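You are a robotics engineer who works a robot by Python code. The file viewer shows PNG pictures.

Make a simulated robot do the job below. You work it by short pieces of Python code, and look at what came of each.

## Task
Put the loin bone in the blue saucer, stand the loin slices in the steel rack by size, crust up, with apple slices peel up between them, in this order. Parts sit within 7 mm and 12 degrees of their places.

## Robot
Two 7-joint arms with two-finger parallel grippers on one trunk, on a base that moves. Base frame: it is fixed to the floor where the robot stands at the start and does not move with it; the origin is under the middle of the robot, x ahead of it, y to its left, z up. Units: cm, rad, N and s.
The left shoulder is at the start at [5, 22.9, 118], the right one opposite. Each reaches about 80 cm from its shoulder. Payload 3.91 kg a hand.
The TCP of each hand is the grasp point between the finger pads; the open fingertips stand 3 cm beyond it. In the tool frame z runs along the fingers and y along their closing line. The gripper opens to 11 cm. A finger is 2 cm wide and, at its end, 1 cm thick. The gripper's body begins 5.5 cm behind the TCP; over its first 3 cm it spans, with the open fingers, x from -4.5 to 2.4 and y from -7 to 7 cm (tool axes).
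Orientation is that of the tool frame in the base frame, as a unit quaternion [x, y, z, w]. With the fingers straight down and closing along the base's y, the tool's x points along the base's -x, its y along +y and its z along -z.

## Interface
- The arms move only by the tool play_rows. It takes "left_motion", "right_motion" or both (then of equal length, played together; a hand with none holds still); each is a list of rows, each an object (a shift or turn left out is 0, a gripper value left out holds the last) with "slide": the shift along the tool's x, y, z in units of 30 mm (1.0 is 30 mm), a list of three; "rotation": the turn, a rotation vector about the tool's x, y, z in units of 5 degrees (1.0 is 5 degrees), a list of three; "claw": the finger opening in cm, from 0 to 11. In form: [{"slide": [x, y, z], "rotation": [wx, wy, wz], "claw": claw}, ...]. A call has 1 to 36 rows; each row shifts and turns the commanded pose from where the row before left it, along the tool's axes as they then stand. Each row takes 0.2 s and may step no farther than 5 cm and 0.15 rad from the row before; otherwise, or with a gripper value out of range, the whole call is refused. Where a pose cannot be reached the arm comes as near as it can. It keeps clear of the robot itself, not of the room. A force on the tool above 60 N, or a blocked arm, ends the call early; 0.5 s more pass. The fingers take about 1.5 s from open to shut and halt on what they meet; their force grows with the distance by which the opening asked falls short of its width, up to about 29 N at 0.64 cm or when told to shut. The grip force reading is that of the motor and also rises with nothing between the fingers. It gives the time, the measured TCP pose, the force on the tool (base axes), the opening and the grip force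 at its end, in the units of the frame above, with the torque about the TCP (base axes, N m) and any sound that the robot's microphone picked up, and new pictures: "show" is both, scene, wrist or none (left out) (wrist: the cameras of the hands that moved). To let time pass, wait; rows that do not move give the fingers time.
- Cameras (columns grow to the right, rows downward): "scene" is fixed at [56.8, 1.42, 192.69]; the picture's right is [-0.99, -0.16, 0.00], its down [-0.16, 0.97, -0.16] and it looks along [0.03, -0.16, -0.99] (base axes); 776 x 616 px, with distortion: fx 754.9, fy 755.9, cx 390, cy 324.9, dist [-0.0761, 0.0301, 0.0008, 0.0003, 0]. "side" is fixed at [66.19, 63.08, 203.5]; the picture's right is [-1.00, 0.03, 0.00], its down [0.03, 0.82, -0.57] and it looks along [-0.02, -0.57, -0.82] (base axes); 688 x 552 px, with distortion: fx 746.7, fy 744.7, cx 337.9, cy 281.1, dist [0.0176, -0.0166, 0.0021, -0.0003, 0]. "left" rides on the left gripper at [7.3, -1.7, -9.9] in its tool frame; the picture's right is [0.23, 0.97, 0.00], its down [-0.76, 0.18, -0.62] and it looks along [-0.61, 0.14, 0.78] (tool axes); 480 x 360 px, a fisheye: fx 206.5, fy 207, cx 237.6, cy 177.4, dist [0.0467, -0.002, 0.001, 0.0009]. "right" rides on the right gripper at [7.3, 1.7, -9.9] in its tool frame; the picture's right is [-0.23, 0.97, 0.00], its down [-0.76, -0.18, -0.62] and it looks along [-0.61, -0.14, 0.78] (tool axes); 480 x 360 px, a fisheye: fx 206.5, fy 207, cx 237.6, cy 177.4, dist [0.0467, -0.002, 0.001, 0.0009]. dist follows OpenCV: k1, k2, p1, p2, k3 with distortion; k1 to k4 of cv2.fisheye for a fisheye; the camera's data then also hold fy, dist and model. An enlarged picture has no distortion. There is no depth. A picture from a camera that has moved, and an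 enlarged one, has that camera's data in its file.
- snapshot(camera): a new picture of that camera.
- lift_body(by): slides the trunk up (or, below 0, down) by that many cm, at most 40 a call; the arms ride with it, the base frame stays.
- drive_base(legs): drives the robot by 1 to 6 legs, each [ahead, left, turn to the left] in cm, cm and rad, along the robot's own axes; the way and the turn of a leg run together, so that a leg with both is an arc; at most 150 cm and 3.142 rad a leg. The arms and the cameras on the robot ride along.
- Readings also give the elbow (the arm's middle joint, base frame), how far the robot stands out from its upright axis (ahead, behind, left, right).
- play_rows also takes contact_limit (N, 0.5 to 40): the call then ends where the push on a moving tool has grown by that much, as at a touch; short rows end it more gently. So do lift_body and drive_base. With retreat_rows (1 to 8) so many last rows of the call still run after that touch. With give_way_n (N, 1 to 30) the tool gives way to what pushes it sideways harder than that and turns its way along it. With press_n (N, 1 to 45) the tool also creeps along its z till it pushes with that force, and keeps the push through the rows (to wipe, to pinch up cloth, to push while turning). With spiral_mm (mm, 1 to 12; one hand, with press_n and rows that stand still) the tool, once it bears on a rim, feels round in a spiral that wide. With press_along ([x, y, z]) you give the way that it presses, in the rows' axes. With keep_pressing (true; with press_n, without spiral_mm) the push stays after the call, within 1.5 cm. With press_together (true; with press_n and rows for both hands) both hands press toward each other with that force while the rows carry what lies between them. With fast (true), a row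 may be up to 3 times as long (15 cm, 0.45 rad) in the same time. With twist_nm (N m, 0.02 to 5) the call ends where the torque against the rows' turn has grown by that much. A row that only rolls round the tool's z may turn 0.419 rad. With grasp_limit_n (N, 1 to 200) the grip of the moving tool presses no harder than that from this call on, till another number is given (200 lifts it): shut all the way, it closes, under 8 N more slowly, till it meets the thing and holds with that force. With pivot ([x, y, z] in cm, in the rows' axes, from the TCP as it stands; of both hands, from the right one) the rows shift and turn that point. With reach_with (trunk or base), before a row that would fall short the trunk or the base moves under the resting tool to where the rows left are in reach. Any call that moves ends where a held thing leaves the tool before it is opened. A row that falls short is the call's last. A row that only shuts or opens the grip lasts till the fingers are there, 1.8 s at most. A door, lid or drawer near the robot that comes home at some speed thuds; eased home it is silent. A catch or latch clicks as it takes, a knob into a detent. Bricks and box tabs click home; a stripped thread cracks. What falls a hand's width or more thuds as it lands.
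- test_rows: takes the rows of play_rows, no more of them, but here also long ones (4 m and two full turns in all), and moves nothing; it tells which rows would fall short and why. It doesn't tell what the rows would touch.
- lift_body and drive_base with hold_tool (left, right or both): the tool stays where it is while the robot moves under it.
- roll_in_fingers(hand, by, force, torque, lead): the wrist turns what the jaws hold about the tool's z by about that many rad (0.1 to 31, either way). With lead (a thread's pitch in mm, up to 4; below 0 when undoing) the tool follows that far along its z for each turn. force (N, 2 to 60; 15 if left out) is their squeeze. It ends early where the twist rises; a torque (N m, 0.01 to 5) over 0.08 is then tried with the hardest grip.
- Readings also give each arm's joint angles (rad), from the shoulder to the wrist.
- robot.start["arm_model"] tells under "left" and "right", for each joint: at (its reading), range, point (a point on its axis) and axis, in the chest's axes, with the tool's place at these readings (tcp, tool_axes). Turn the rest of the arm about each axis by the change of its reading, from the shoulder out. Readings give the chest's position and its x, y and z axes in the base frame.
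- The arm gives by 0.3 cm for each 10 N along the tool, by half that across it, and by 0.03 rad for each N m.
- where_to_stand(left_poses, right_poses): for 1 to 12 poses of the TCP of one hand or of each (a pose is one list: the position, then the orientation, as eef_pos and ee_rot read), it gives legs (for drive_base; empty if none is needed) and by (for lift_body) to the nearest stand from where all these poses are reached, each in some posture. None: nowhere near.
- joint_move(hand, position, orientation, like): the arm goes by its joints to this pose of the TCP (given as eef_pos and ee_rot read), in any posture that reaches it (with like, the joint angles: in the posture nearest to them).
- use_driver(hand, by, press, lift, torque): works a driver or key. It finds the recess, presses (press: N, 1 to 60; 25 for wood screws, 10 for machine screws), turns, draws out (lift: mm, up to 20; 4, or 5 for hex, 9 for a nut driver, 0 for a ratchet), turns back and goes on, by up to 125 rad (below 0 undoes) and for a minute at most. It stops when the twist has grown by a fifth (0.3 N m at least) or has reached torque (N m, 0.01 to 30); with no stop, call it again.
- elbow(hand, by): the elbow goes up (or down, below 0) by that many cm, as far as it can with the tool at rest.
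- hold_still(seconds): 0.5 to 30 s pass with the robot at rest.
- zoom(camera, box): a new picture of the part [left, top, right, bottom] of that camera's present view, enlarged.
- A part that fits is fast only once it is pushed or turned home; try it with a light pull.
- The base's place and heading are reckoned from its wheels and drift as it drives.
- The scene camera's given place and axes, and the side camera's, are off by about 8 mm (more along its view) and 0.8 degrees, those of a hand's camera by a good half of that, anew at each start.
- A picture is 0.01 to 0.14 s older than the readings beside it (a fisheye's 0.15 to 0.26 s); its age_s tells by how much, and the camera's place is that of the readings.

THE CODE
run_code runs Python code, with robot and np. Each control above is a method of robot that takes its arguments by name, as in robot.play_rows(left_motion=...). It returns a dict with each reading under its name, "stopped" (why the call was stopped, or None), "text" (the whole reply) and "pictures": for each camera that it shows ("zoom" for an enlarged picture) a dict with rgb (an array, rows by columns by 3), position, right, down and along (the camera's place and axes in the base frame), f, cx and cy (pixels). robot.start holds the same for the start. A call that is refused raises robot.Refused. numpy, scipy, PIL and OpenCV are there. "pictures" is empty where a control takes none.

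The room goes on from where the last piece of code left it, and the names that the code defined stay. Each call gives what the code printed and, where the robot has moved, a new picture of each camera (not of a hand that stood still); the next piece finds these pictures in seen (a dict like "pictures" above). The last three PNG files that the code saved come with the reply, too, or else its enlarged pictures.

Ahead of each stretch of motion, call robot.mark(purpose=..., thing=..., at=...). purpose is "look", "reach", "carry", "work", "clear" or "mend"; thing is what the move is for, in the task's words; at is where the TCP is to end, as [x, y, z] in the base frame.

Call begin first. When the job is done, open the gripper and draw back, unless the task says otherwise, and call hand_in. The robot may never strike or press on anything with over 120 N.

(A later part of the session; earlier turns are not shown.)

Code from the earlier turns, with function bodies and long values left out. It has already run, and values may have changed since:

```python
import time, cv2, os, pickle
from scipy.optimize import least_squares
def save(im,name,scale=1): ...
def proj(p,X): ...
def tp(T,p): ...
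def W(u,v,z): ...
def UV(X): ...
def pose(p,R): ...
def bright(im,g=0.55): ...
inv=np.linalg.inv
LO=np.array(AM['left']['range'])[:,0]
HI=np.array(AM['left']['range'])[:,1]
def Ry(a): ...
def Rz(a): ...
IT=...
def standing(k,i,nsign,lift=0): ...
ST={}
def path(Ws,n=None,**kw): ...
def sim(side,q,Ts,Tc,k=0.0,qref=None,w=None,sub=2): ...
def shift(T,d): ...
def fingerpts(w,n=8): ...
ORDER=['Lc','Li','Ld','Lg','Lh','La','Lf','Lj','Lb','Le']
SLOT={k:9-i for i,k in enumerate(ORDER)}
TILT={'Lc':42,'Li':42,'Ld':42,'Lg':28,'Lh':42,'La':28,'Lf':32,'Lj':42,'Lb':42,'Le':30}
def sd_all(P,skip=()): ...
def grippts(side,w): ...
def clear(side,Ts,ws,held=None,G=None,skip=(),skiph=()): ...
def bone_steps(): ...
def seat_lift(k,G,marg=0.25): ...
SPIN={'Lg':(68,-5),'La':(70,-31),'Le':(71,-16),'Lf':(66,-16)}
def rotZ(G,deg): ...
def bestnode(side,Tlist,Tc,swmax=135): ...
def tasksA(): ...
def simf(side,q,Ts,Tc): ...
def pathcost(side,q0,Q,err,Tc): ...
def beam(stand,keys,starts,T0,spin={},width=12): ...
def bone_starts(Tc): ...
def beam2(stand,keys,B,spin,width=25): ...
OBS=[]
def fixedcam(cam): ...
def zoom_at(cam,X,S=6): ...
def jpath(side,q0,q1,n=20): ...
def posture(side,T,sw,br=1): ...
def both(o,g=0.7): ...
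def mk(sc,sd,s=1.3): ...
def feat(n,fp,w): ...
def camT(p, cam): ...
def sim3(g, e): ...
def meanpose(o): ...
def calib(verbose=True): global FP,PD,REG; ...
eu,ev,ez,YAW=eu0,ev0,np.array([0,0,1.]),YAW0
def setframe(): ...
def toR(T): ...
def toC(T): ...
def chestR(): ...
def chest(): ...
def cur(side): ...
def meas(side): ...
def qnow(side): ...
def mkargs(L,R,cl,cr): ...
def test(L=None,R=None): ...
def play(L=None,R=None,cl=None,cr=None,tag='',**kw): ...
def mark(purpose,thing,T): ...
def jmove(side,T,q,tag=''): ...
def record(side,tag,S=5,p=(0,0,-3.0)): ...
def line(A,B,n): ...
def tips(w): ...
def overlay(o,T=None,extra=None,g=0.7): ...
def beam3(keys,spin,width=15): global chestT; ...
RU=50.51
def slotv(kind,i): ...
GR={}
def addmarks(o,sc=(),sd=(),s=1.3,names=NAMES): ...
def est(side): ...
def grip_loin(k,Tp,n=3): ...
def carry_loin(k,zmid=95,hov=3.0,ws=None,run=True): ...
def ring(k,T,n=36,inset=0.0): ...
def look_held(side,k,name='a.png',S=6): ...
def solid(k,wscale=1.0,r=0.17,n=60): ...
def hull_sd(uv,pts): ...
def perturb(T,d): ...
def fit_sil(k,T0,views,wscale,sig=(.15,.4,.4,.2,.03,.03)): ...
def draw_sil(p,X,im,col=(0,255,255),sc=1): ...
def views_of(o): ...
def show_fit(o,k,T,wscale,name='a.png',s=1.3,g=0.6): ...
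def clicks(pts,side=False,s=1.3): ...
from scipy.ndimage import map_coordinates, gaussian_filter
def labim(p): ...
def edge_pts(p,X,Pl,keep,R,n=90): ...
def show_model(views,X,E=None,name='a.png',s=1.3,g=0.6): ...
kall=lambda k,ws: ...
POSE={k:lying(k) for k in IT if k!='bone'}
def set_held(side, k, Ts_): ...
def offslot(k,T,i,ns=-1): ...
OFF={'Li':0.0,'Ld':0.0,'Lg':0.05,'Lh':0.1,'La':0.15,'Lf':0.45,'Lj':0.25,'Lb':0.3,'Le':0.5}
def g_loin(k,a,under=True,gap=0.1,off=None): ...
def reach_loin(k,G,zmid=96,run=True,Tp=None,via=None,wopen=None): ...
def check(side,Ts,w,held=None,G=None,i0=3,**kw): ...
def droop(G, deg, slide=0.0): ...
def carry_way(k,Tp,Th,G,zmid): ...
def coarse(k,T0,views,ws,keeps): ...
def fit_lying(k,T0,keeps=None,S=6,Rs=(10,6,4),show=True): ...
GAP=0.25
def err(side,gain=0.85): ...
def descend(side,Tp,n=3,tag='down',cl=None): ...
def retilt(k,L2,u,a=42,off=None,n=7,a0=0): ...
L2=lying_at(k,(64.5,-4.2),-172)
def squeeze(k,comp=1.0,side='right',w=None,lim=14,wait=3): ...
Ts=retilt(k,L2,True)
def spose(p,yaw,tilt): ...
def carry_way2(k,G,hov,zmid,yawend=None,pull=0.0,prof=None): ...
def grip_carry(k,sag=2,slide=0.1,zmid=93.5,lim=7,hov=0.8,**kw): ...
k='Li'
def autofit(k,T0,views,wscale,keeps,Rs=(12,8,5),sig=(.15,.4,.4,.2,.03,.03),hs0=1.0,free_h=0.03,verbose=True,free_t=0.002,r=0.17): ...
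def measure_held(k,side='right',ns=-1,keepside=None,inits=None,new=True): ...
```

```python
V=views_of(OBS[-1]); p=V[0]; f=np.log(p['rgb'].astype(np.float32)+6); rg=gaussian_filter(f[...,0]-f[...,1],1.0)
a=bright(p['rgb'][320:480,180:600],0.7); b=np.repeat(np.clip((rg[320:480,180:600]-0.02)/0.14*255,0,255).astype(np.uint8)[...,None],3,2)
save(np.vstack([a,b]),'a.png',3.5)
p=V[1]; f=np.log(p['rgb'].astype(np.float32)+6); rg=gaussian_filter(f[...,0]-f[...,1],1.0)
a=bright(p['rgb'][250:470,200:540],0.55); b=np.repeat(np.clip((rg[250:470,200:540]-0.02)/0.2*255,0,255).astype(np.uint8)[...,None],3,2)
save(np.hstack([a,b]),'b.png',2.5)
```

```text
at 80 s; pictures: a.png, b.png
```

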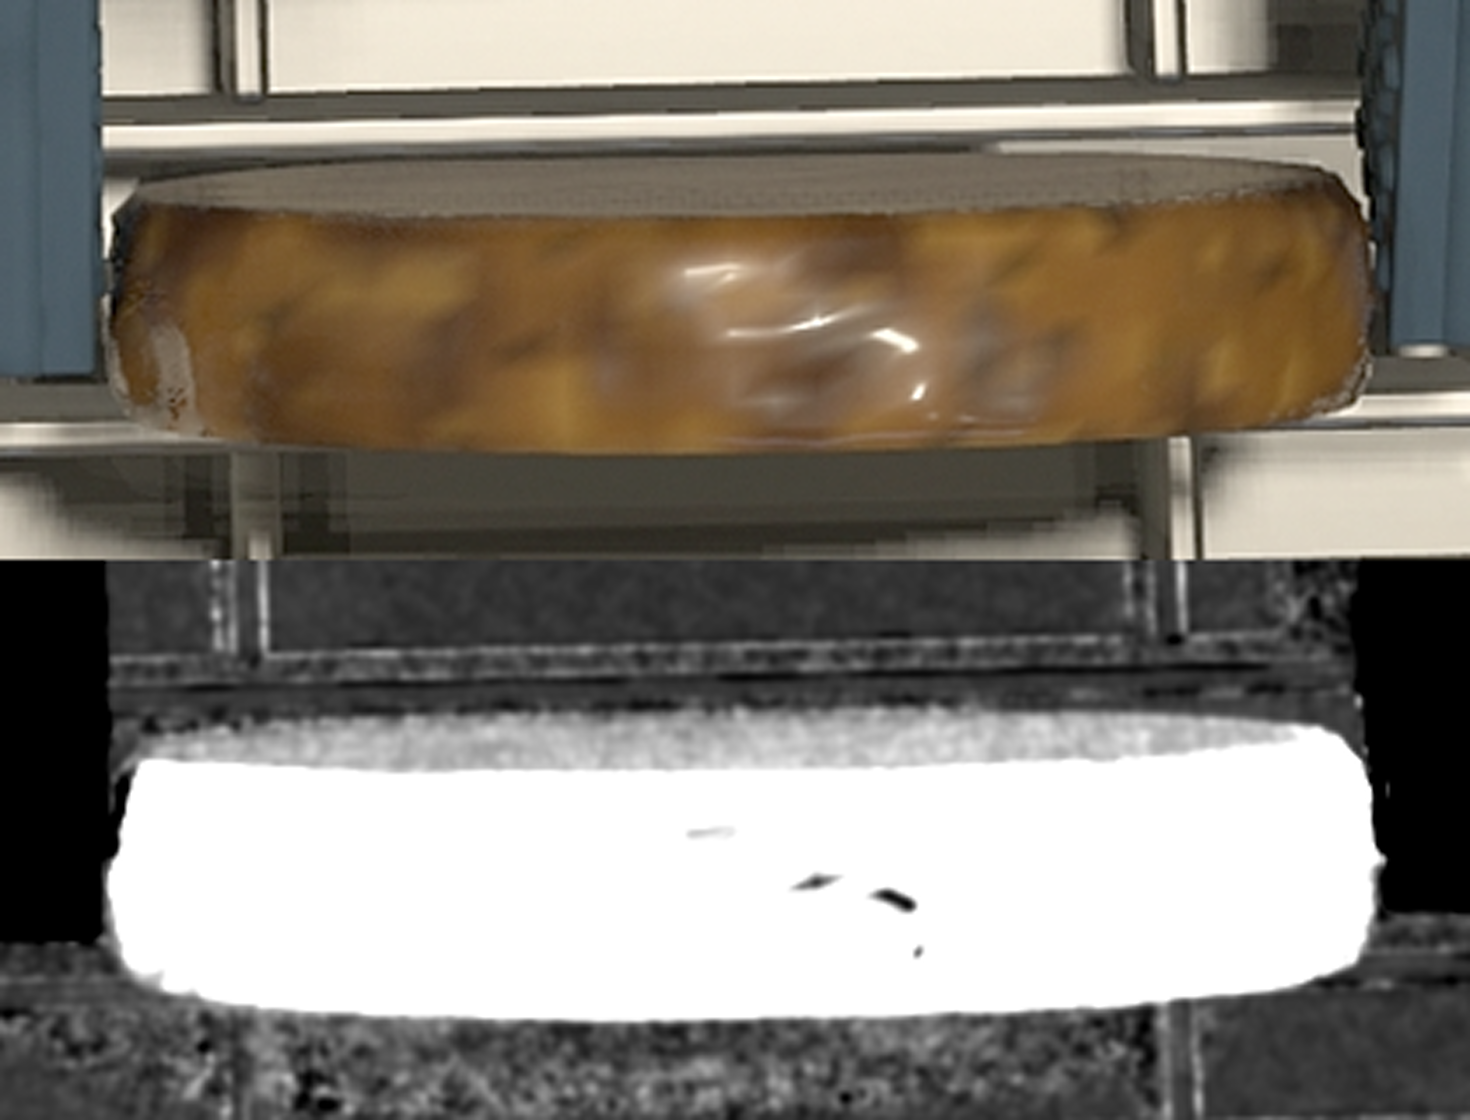

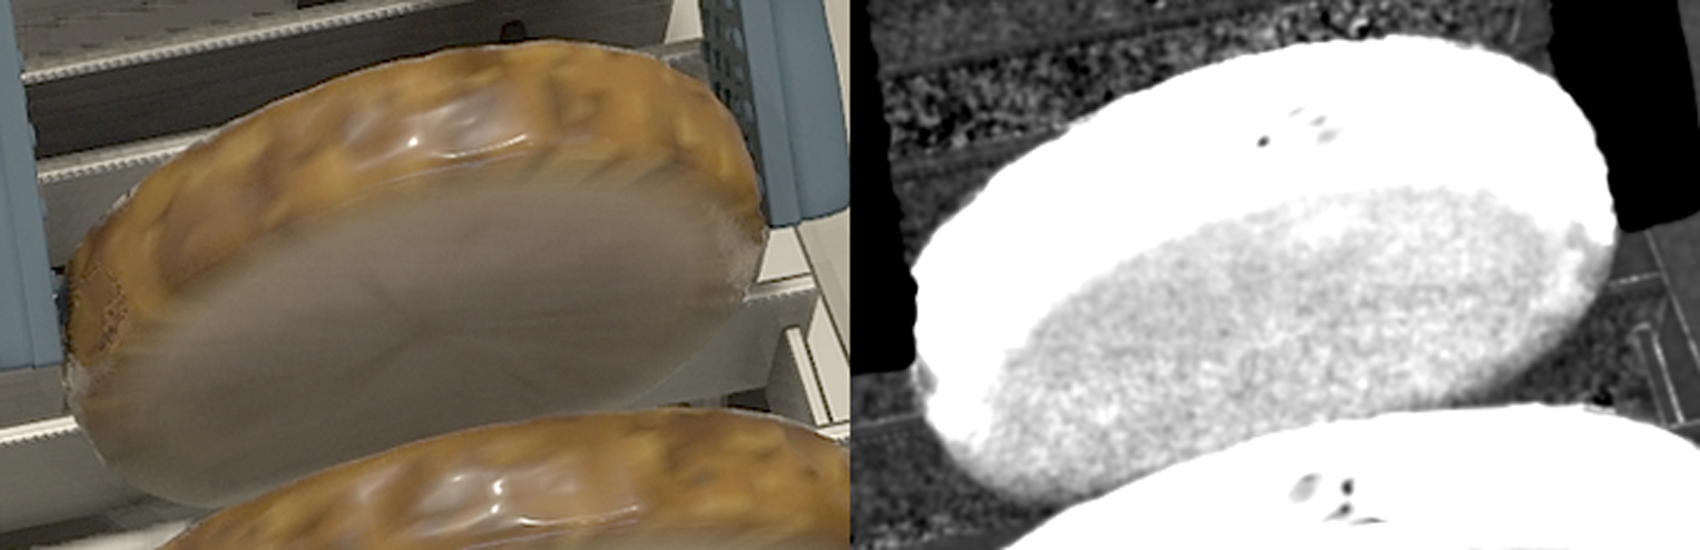

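```python
import inspect
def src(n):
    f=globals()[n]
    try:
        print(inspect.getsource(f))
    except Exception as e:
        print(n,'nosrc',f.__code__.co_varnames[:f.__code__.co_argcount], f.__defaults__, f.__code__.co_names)
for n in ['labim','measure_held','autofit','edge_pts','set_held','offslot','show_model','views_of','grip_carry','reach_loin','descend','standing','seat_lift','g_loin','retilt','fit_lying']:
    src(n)
```

```text
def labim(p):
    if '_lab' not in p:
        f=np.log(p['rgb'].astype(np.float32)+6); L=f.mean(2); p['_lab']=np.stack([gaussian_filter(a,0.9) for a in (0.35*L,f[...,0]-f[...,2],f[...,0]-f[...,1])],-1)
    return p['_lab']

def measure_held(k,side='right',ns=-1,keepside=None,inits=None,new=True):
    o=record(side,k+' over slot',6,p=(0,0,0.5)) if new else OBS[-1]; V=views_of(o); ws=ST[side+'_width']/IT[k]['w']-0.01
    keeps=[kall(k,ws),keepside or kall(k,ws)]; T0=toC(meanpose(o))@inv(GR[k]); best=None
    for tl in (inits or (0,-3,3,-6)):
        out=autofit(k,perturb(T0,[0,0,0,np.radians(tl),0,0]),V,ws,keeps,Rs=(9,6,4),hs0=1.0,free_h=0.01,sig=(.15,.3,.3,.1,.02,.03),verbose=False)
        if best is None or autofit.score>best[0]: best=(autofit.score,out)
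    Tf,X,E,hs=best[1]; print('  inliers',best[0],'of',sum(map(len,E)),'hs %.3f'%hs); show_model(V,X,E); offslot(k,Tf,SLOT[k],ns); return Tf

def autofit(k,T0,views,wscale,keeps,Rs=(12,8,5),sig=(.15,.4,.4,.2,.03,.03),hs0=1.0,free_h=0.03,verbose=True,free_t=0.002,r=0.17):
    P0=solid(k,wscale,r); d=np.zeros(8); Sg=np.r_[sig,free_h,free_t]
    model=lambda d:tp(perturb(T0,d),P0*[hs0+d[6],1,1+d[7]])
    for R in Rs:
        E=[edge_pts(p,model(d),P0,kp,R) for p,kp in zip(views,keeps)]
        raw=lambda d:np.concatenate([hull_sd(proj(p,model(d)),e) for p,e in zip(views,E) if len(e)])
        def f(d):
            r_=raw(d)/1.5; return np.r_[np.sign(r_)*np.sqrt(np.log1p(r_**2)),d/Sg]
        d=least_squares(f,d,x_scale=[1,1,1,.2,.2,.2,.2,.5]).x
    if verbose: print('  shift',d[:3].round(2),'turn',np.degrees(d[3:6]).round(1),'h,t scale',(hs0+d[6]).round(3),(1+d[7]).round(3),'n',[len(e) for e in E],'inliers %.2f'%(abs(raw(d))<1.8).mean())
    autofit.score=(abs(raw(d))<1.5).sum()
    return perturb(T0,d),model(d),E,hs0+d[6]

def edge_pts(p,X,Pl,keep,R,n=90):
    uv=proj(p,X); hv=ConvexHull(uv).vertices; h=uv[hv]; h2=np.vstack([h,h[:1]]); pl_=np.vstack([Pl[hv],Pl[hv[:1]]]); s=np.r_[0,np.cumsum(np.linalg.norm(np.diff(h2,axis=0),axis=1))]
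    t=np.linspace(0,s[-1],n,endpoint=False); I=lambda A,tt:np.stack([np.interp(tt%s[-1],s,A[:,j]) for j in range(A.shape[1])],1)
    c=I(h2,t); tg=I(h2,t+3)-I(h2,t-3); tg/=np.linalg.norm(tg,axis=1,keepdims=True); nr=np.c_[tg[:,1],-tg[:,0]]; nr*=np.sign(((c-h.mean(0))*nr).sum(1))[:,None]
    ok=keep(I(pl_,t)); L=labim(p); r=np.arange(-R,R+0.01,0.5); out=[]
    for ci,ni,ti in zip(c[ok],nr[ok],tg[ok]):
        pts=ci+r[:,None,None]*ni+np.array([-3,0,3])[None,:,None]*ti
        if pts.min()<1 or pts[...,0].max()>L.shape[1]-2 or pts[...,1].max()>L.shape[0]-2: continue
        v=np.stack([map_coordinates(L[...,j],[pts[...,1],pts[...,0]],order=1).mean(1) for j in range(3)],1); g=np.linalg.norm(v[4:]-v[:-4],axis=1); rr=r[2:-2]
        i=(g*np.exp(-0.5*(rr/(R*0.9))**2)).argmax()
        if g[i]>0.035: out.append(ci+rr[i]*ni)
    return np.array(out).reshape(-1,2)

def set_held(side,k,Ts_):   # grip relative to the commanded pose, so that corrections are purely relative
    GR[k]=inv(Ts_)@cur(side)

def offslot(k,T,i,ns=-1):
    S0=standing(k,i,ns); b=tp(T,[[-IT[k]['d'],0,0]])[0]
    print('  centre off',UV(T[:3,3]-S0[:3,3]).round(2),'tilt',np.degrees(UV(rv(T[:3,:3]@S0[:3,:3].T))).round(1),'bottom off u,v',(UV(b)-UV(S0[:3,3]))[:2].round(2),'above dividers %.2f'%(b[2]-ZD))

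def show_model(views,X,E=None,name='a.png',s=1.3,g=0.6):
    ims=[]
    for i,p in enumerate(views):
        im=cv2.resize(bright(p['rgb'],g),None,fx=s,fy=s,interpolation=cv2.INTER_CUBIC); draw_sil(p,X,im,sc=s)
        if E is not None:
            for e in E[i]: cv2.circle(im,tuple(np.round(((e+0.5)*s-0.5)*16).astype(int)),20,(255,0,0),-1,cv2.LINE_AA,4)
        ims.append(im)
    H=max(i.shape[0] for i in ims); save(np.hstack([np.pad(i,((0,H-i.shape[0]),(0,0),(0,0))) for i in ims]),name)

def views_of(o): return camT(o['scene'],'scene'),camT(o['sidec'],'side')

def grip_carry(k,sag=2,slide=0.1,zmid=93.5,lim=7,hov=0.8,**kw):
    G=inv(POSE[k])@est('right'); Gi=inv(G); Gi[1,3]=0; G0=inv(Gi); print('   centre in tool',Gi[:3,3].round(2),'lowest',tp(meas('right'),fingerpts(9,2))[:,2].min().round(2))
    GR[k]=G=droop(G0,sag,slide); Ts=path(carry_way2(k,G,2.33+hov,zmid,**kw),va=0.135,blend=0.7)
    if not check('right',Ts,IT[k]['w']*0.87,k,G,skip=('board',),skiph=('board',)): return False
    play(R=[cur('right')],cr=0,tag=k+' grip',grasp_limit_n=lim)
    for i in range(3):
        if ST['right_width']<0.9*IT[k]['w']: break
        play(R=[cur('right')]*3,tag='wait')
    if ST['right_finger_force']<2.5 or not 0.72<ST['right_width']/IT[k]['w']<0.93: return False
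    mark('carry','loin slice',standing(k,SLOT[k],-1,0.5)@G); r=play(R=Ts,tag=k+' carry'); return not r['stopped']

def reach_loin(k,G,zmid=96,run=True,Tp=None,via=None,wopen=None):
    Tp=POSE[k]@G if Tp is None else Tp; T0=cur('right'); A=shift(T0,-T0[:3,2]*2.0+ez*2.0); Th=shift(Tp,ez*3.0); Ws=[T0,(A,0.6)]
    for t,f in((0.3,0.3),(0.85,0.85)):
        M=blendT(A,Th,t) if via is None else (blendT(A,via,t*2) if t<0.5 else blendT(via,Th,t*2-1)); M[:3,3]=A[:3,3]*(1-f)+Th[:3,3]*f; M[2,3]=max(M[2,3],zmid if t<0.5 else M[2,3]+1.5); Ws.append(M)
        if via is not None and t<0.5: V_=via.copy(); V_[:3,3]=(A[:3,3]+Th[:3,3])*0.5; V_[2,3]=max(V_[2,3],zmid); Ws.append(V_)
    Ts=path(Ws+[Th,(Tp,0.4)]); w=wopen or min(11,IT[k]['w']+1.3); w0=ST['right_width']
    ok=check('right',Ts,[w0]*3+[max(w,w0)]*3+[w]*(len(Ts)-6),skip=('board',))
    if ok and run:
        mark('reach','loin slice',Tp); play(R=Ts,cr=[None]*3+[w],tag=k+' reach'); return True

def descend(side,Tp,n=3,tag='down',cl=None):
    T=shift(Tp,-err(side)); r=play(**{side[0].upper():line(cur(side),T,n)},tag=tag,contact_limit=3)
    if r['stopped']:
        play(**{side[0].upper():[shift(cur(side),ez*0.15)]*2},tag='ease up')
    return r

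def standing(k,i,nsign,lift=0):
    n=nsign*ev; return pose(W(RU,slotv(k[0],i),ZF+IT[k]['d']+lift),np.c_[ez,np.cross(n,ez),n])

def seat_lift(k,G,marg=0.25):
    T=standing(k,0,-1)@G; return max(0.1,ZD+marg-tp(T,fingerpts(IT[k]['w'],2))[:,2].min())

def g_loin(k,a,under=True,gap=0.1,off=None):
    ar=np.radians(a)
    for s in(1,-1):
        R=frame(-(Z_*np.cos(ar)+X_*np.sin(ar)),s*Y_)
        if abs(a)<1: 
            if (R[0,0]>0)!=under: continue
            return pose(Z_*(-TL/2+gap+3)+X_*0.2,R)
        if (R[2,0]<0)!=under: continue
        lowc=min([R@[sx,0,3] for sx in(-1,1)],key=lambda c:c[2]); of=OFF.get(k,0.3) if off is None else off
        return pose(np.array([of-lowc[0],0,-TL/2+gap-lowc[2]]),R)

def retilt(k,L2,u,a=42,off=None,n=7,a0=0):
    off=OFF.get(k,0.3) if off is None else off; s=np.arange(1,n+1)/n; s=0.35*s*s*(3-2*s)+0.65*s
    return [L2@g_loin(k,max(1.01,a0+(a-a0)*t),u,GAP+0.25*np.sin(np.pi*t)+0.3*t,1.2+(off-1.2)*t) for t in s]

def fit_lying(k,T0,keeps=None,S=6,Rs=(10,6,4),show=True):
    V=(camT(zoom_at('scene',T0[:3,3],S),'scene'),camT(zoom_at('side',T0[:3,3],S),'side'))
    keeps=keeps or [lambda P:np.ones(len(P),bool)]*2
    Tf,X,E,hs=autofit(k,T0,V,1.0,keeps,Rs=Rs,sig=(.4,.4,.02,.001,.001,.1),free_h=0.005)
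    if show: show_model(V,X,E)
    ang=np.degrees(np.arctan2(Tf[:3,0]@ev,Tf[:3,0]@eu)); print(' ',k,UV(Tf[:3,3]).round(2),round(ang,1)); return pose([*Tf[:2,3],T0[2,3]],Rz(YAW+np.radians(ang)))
at 80 s; pictures: none, as the robot has not moved
```

```python
labim_old=labim
def labim_c(p):
    if '_labc' not in p:
        f=np.log(p['rgb'].astype(np.float32)+6); c=gaussian_filter(f[...,0]-f[...,1],0.9); c=np.clip(c,0.02,0.16)*2
        p['_labc']=np.stack([c,0*c,0*c],-1)
    return p['_labc']
labim=labim_c
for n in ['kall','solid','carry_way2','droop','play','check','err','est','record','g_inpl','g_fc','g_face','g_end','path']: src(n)
k='Li'
Tf=measure_held('Li',new=False)
```

```text
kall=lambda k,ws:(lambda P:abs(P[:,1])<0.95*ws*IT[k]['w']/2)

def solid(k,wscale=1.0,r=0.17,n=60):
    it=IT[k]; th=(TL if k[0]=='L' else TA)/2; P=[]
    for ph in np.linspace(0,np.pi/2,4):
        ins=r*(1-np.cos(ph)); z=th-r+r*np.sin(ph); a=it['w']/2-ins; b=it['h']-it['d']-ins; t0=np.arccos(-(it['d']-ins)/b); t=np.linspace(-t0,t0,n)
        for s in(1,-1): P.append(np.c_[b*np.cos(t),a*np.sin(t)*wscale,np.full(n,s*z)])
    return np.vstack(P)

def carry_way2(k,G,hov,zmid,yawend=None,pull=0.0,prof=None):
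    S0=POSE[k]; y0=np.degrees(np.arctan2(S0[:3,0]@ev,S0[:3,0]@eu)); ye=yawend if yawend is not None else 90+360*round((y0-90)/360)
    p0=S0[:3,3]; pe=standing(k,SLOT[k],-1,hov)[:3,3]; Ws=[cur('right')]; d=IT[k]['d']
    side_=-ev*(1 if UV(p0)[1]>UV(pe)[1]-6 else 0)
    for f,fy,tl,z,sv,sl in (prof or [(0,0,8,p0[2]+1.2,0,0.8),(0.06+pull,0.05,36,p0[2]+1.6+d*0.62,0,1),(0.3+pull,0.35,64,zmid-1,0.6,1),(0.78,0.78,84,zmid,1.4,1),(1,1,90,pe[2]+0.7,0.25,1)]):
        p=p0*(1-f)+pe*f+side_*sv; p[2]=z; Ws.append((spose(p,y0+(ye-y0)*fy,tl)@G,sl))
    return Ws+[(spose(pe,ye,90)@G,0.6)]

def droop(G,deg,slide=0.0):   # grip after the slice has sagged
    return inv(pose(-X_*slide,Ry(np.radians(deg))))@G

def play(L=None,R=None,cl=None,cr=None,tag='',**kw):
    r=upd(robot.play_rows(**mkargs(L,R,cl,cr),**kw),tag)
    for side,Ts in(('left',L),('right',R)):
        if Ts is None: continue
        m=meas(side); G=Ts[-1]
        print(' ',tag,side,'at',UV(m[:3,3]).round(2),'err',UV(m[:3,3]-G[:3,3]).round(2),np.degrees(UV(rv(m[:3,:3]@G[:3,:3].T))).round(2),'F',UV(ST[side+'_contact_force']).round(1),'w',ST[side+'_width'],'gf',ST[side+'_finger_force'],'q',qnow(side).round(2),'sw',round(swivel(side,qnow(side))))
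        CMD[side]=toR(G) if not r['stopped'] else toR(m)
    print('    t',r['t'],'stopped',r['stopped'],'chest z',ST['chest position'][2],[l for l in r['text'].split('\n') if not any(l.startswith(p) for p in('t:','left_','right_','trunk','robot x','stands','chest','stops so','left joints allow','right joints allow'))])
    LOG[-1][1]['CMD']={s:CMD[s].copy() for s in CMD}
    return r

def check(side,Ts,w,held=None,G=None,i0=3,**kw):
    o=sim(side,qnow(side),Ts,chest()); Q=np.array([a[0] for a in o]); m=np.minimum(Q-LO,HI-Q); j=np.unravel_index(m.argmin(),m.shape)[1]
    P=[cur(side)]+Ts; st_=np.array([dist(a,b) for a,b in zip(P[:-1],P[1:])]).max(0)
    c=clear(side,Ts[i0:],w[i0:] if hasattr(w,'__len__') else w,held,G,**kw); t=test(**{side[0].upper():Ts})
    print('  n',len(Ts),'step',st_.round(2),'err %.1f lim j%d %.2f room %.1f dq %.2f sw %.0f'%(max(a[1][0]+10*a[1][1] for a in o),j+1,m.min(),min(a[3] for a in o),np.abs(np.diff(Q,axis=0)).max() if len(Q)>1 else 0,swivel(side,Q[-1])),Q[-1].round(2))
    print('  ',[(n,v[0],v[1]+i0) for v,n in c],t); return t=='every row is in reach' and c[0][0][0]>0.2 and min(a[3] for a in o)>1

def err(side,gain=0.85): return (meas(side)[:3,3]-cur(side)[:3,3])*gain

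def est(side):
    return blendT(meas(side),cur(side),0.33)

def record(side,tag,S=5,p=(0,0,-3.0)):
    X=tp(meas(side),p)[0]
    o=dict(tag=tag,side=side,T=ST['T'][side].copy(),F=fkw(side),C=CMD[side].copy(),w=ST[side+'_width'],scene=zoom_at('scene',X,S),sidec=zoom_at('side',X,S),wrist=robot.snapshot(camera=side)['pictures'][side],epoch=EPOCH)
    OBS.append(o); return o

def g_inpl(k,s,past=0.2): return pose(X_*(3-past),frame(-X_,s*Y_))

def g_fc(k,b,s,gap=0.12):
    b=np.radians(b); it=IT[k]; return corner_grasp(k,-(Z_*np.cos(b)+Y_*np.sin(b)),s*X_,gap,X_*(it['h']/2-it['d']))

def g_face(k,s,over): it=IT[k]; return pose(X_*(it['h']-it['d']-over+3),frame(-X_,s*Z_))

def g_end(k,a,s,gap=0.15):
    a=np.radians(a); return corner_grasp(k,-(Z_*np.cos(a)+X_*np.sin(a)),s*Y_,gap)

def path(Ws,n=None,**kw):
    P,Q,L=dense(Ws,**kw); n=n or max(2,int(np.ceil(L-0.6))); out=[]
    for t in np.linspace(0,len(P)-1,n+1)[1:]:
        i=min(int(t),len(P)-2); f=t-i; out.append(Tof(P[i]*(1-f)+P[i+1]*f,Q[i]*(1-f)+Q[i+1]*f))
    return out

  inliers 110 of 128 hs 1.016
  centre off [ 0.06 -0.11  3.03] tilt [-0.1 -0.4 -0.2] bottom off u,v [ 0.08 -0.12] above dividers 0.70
at 80 s; pictures: a.png
```

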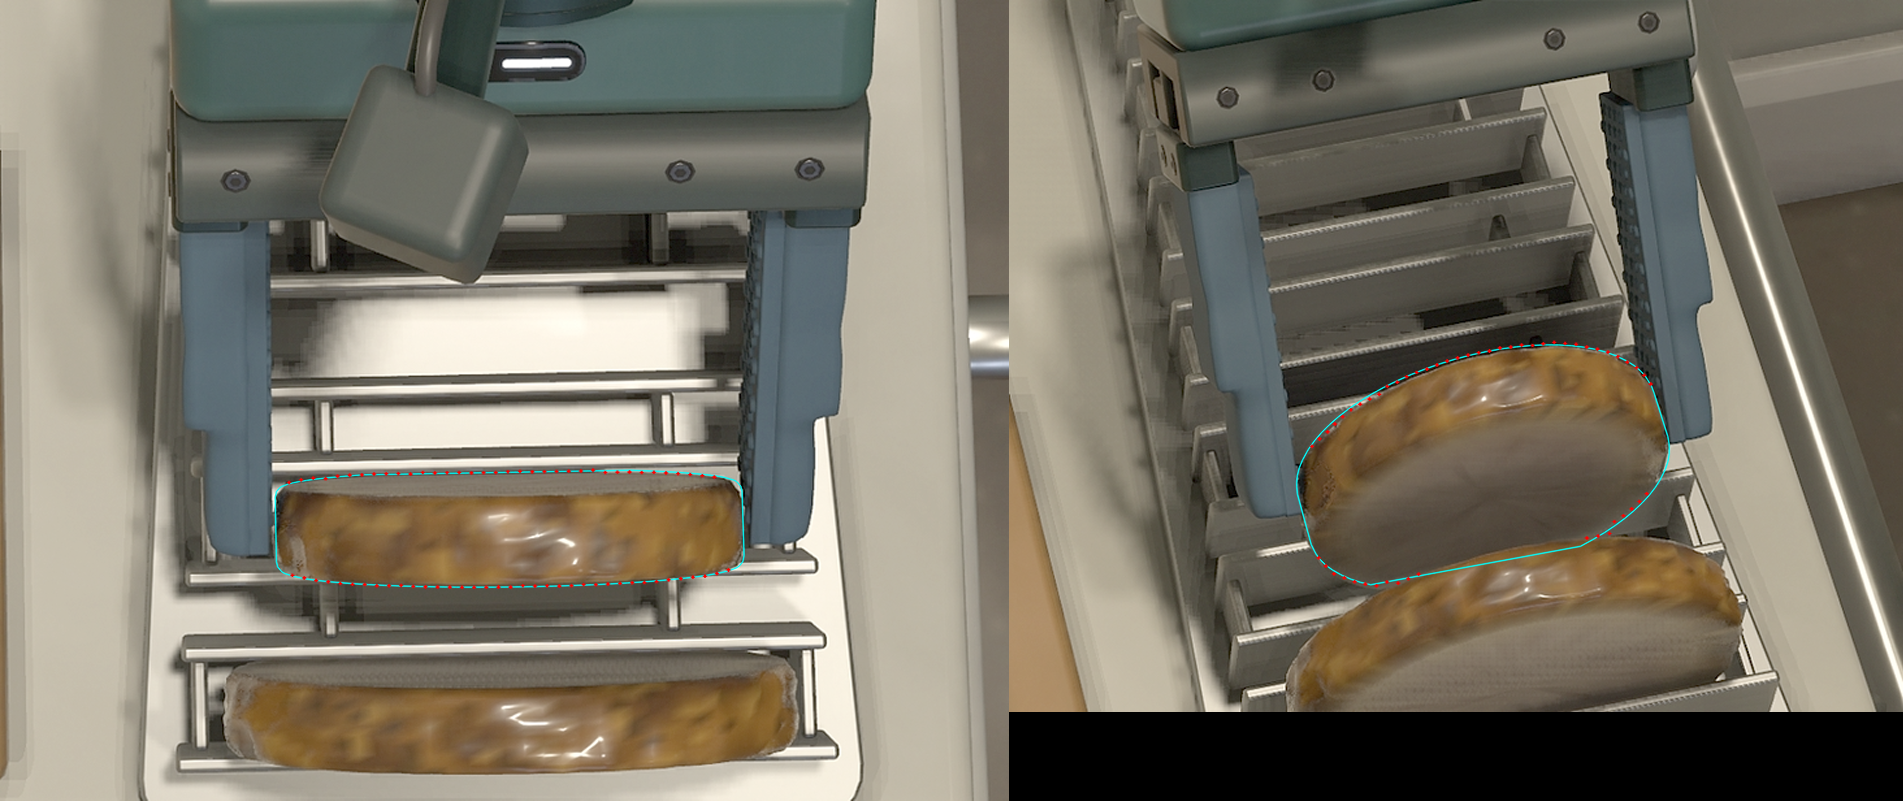

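```python
def insert(k,Tf,n=4):
    set_held('right',k,Tf); sl=max(0.2,seat_lift(k,GR[k])); Te=standing(k,SLOT[k],-1,sl)@GR[k]
    c=sd_all(tp(Te,grippts('right',ST['right_width'])))['rack']; print('  seat lift %.2f rack clearance %.2f'%(sl,c))
    if c<0.2: return None
    T0=cur('right'); Tm=shift(Te,ez*(T0[2,3]-Te[2,3]-0.35))
    mark('carry','loin slice',Te)
    return play(R=[Tm]+line(Tm,Te,n-1),contact_limit=3.5,tag=k+' insert')
r=insert('Li',Tf)
```

```text
seat lift 0.34 rack clearance 0.25
  Li insert right at [50.55 -3.71 90.35] err [ 0.09 -0.04  0.04] [ 0.02 -0.08  0.  ] F [-0.3  0.1  0.5] w 8.04 gf 4.7 q [ 1.22  1.54 -1.94  2.17 -0.95  0.34 -1.32] sw 113
    t 82.0 stopped None chest z 121.3 []
at 82 s; pictures: scene, right, side
```

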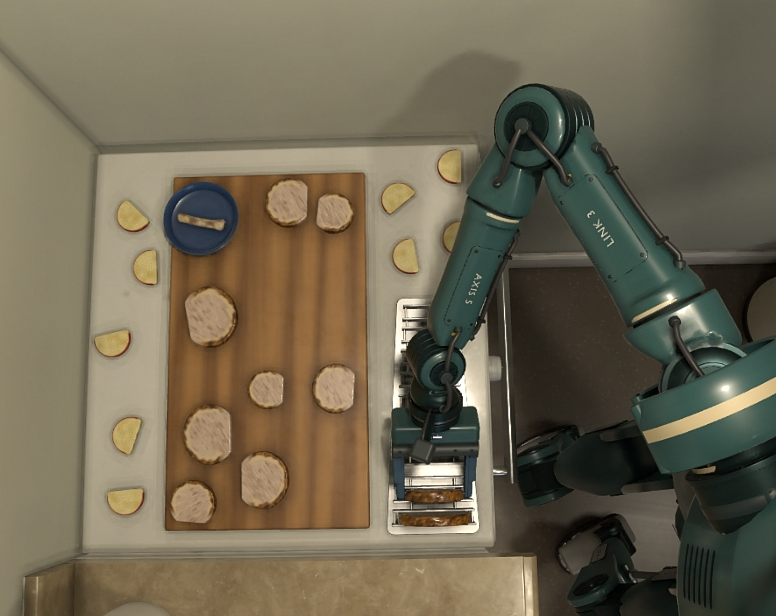

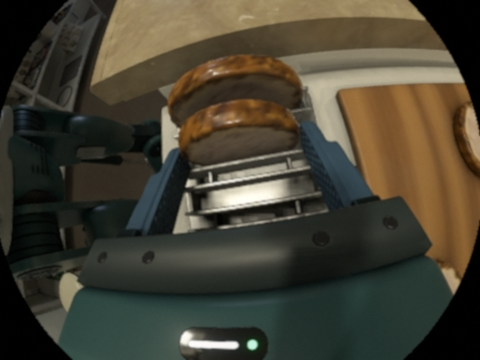

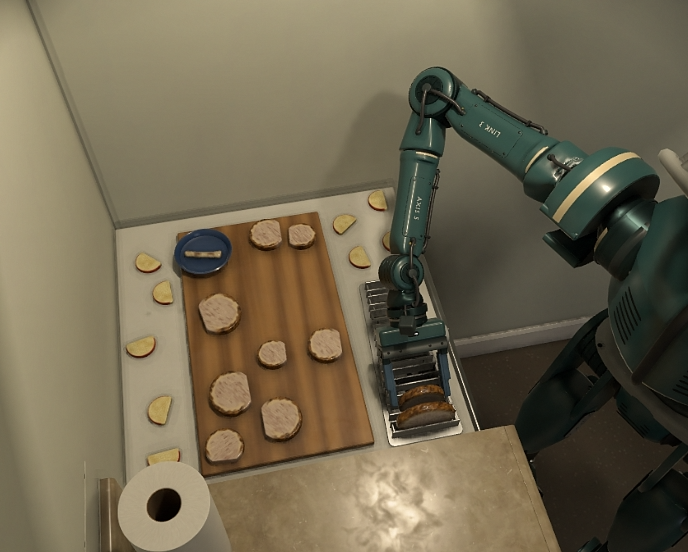

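```python
def release(k):
    mark('clear','loin slice',cur('right')); r=play(R=[cur('right')],cr=min(11,IT[k]['w']+1.3),tag=k+' open'); POSE[k]=standing(k,SLOT[k],-1); return r
release('Li')
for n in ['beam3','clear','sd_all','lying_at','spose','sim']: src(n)
print(OFF,TILT,SPIN,GAP)
zoom_=zoom_at('scene',W(RU,0,88),5); zoom2=zoom_at('side',W(RU,0,88),5); save(np.hstack([zoom_['rgb'][:552],zoom2['rgb'][:552]]),'a.png')
```

```text
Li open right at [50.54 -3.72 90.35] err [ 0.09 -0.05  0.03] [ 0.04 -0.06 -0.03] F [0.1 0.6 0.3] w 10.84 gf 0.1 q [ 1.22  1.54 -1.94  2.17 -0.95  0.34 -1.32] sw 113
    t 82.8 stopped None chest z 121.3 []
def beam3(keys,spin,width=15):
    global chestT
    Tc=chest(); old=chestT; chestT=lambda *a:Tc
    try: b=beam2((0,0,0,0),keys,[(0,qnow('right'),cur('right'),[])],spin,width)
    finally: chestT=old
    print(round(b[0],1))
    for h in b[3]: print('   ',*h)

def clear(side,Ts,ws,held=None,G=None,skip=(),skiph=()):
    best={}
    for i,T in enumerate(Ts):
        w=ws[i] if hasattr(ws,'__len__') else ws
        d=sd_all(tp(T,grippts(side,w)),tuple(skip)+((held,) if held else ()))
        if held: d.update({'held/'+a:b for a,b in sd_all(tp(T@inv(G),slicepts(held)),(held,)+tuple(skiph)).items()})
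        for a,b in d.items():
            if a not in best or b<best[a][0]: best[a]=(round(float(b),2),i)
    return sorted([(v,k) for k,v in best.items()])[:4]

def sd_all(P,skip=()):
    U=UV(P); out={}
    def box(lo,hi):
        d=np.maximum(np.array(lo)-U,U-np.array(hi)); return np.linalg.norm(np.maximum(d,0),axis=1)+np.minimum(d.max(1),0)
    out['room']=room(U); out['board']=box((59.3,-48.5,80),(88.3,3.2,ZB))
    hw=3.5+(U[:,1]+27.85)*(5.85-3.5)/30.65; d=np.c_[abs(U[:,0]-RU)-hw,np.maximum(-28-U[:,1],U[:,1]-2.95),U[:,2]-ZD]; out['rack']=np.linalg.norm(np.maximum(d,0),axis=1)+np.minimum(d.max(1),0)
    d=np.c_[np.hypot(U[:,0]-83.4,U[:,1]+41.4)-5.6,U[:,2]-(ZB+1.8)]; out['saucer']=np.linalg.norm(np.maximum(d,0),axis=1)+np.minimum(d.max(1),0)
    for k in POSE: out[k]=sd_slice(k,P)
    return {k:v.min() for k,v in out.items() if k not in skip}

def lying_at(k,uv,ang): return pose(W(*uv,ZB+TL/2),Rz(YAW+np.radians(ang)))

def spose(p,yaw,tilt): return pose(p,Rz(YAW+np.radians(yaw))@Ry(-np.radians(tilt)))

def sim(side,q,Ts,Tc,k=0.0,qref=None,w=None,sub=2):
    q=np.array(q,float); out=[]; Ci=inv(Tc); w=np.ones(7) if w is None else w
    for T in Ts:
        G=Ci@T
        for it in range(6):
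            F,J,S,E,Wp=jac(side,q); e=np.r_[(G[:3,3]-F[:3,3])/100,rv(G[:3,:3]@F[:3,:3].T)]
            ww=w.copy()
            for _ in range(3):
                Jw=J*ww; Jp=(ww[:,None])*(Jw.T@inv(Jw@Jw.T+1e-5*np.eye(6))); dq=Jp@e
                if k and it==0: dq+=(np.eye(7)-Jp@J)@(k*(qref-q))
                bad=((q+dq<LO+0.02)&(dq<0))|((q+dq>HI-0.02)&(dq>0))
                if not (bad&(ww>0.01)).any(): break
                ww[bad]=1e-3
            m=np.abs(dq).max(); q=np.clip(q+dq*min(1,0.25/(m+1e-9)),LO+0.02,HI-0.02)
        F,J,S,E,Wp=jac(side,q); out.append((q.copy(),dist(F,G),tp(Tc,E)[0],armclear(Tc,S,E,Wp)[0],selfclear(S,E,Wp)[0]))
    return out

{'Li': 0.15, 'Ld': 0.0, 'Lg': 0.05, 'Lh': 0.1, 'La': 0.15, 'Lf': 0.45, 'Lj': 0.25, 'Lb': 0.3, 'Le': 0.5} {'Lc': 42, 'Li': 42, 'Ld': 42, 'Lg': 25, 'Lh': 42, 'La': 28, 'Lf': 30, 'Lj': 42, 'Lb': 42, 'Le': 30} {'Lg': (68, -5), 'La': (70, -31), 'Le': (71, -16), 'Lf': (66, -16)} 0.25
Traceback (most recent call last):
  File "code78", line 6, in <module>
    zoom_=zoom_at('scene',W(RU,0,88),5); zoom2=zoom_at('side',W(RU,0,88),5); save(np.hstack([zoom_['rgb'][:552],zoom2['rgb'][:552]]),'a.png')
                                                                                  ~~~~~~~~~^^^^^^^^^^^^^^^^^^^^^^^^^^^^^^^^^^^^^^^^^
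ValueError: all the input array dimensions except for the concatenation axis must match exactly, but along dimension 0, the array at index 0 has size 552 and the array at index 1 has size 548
at 83 s; pictures: scene, right, side, 222_zoom.png, 223_zoom.png
```

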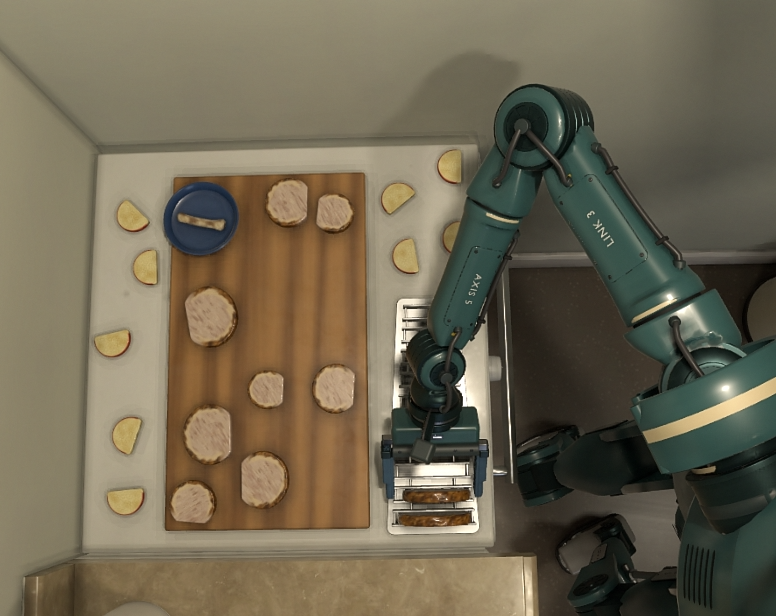

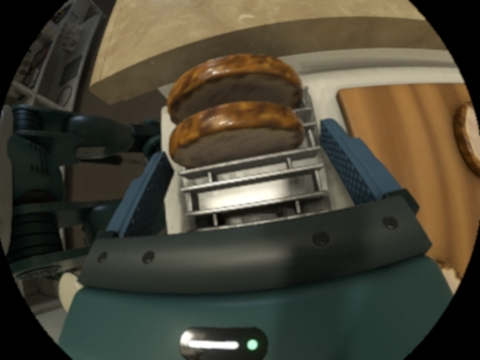

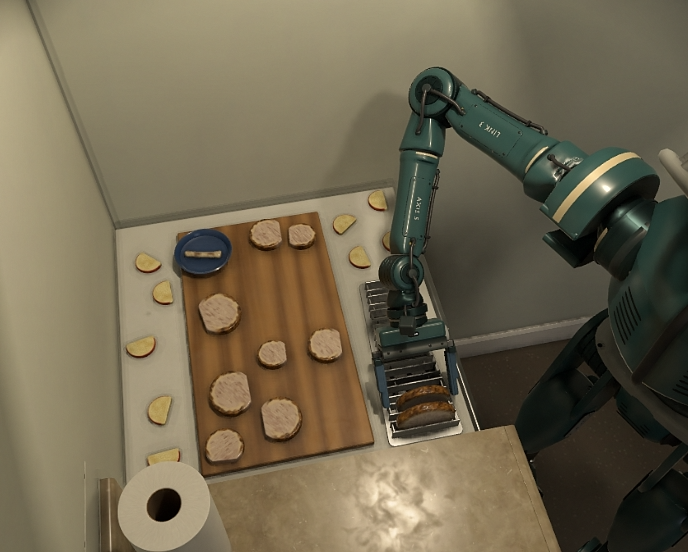

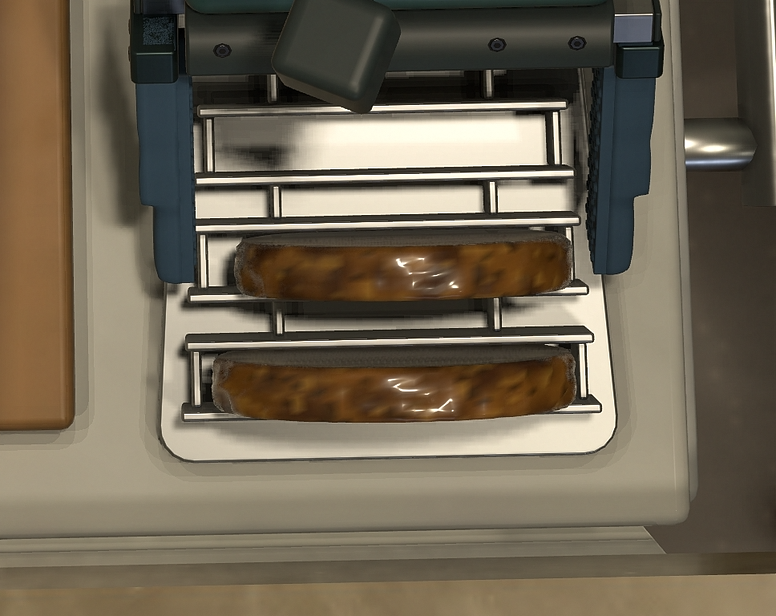

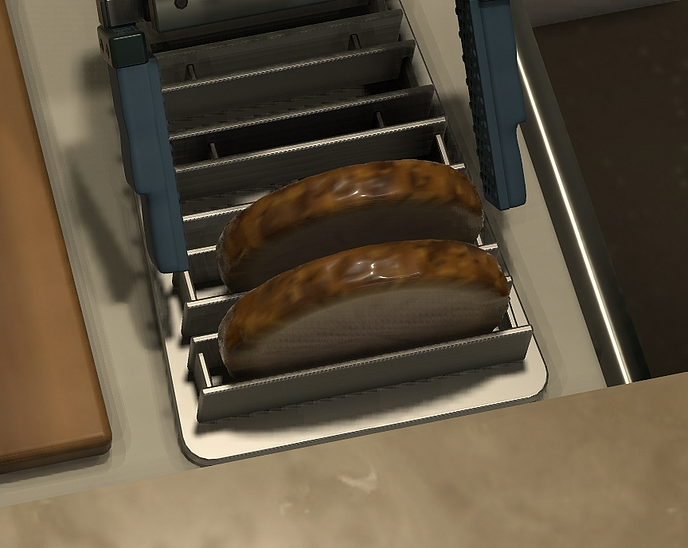

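```python
V=(camT(zoom_at('scene',W(RU,0,88),6),'scene'),camT(zoom_at('side',W(RU,0,88),6),'side'))
ims=[]
for p in V:
    im=cv2.resize(bright(p['rgb'],0.55),None,fx=1.3,fy=1.3,interpolation=cv2.INTER_CUBIC)
    for k in('Li','Lc'): draw_sil(p,tp(POSE[k],solid(k)),im,sc=1.3)
    ims.append(im)
H=max(i.shape[0] for i in ims); save(np.hstack([np.pad(i,((0,H-i.shape[0]),(0,0),(0,0))) for i in ims]),'a.png')
print({k:IT[k] for k in('Lc','Li','Ld')})
```

```text
{'Lc': {'c': array([ 67.279, -32.612]), 'ang': np.float64(111.20516462012225), 'w': 10, 'h': 7.85, 'd': 3.5}, 'Li': {'c': array([64.611, -3.616]), 'ang': np.float64(-176.65140518554315), 'w': 9.5, 'h': 7.55, 'd': 3.35}, 'Ld': {'c': array([ 81.903, -26.834]), 'ang': np.float64(-169.11447294534113), 'w': 9, 'h': 7.25, 'd': 3.2}}
at 83 s; pictures: a.png
```

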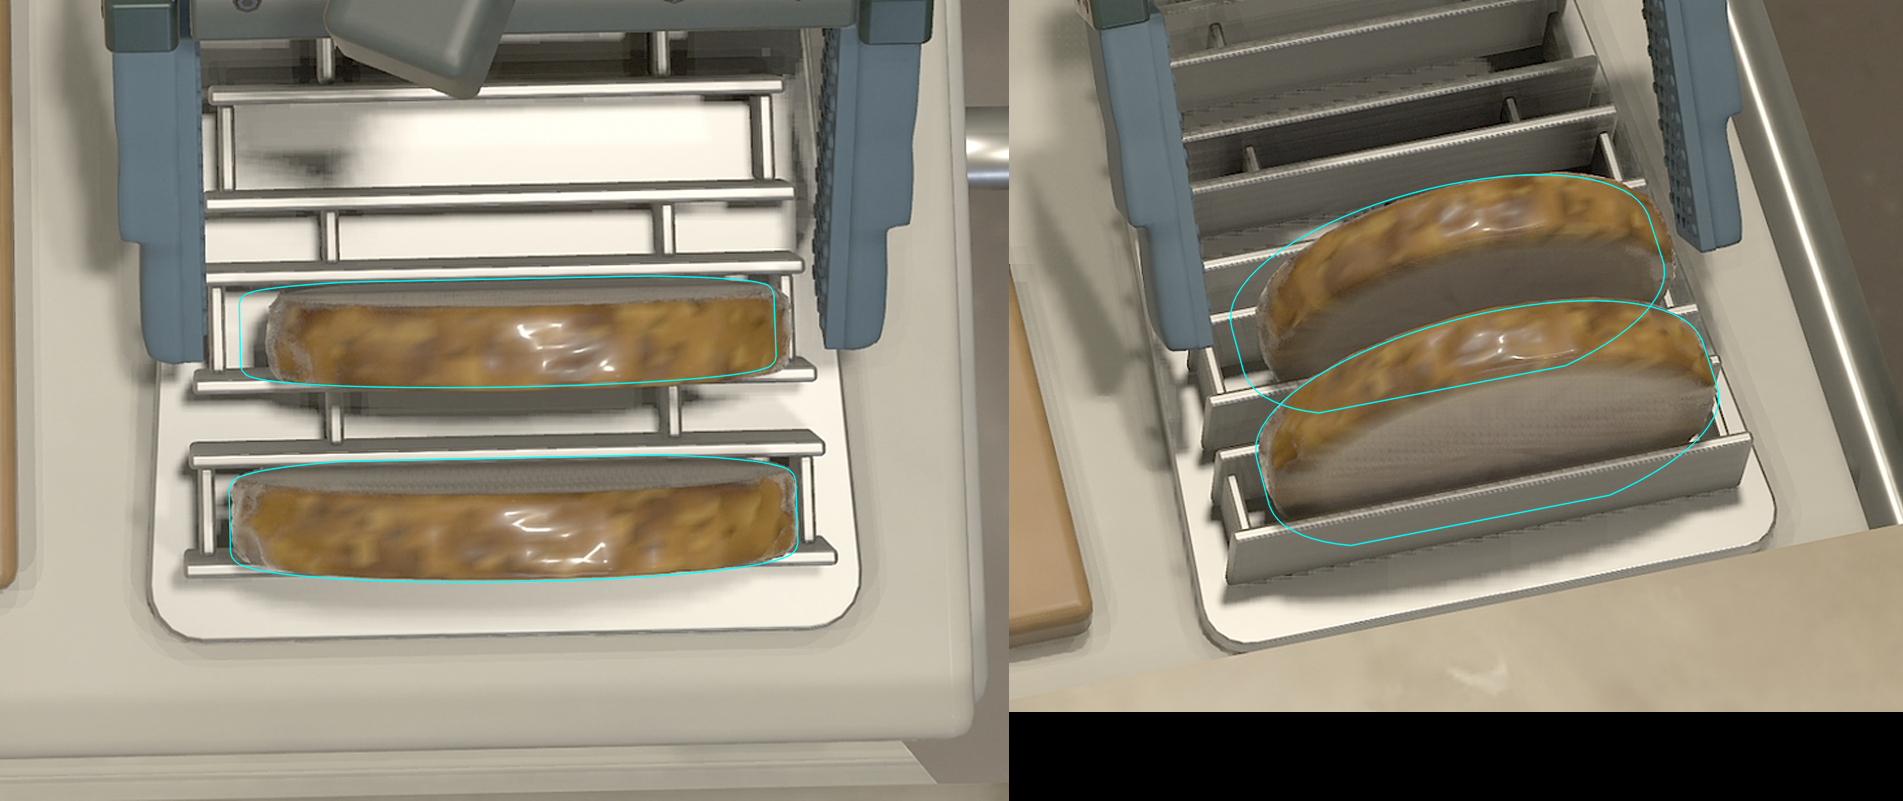

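```python
import time; t0=time.time()
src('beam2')
beam3(ORDER[2:],('Lg','La','Le'),12); print(time.time()-t0)
```

```text
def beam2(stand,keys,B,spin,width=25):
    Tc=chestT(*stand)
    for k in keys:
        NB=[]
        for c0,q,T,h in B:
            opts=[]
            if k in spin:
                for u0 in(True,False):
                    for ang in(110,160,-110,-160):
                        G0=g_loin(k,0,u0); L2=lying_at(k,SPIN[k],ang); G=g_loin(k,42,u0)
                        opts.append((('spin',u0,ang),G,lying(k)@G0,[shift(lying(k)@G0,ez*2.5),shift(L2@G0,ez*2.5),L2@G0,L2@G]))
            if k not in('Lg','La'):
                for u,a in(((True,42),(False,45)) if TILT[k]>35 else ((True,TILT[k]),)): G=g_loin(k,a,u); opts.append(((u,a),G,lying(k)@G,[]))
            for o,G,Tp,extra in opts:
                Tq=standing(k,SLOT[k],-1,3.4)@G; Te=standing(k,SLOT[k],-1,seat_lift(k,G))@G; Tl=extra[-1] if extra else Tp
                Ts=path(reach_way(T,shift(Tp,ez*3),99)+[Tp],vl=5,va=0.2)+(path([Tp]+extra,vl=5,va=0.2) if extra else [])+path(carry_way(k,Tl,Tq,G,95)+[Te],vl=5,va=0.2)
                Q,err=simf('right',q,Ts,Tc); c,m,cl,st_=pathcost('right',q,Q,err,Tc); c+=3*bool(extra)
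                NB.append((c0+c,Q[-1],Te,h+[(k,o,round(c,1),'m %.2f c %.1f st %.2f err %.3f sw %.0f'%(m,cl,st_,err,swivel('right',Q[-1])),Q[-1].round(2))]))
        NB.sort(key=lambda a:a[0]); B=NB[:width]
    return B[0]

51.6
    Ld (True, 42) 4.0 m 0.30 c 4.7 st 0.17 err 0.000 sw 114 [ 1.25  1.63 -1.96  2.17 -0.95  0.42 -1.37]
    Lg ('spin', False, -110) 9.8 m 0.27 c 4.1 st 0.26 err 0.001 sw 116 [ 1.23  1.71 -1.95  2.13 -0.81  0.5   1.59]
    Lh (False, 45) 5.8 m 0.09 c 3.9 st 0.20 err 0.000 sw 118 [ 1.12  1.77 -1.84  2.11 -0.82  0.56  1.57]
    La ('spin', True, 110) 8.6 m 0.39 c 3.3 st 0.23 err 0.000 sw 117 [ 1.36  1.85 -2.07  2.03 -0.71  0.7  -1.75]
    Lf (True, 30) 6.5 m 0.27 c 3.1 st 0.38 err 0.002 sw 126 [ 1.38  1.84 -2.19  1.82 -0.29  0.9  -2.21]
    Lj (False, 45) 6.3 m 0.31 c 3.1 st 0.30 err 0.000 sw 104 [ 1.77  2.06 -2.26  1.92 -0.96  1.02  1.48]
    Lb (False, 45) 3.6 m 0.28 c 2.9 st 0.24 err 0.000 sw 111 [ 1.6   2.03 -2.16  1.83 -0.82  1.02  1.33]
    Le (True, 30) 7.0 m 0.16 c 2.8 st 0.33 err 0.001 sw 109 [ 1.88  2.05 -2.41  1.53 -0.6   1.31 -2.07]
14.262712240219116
at 83 s; pictures: none, as the robot has not moved
```

```python
def fitL(k,T0=None,**kw):
    global labim
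    labim=labim_old
    try: return fit_lying(k,POSE[k] if T0 is None else T0,**kw)
    finally: labim=labim_c
k='Ld'; POSE[k]=fitL(k)
G=g_loin(k,42,True,GAP); Tp=POSE[k]@G
reach_loin(k,G,zmid=96,run=False,Tp=shift(Tp,ez*0.8))
def precheck(k,G,zmid=93.5,q=None,hov=0.8,**kw):
    # simulate reach + carry from the planned grasp
    Tp=POSE[k]@G; T0=cur('right'); A=shift(T0,-T0[:3,2]*2+ez*2)
    Ts0=path([T0,A,shift(Tp,ez*3.8),Tp]); q1=sim('right',qnow('right'),Ts0,chest())[-1][0] if q is None else q
    Ws=carry_way2(k,droop(G,2,0.1),2.33+hov,zmid,**kw); Ws[0]=Tp; Ts=path(Ws,va=0.135,blend=0.7)
    o=sim('right',q1,Ts,chest()); Q=np.array([a[0] for a in o]); m=np.minimum(Q-LO,HI-Q); j=np.unravel_index(m.argmin(),m.shape)[1]
    print('  pick q',q1.round(2),'n',len(Ts),'err %.2f lim j%d %.2f room %.1f dq %.2f'%(max(a[1][0]+10*a[1][1] for a in o),j+1,m.min(),min(a[3] for a in o),np.abs(np.diff(Q,axis=0)).max()),'end',Q[-1].round(2),clear('right',Ts[3:],IT[k]['w']*0.87,k,droop(G,2,0.1),skip=('board',),skiph=('board',)))
    return Ts
for pull in(0,0.1,0.2): precheck(k,G,pull=pull)
```

```text
shift [ 0.12 -0.06 -0.04] turn [0.  0.  0.1] h,t scale 0.986 0.999 n [90, 90] inliers 0.82
  Ld [ 82.02 -26.89  86.69] -169.0
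  n 25 step [2.13 0.12] err 0.0 lim j4 0.30 room 5.1 dq 0.10 sw 111 [ 1.28  1.4  -1.79  1.4  -1.93  0.37 -2.6 ]
   [('Ld', 0.65, 24), ('Li', 1.96, 3), ('room', 2.38, 24), ('saucer', 2.68, 24)] every row is in reach
  pick q [ 1.28  1.38 -1.82  1.39 -1.95  0.35 -2.58] n 23 err 0.00 lim j7 0.04 room 4.8 dq 0.20 end [ 1.23  1.68 -1.89  2.2  -0.88  0.47 -1.4 ] [((0.8, 19), 'held/rack'), ((1.8, 19), 'held/Li'), ((1.81, 7), 'held/Le'), ((2.11, 10), 'held/Lf')]
  pick q [ 1.28  1.38 -1.82  1.39 -1.95  0.35 -2.58] n 23 err 0.00 lim j7 0.15 room 4.8 dq 0.20 end [ 1.24  1.68 -1.9   2.2  -0.89  0.47 -1.4 ] [((0.8, 19), 'held/rack'), ((1.06, 5), 'held/Le'), ((1.8, 19), 'held/Li'), ((2.03, 10), 'held/Lf')]
  pick q [ 1.28  1.38 -1.82  1.39 -1.95  0.35 -2.58] n 23 err 0.00 lim j7 0.19 room 4.8 dq 0.19 end [ 1.25  1.68 -1.91  2.2  -0.89  0.47 -1.4 ] [((0.47, 3), 'held/Le'), ((0.8, 19), 'held/rack'), ((1.76, 8), 'held/Lf'), ((1.8, 19), 'held/Li')]
at 83 s; pictures: scene, side, a.png
```

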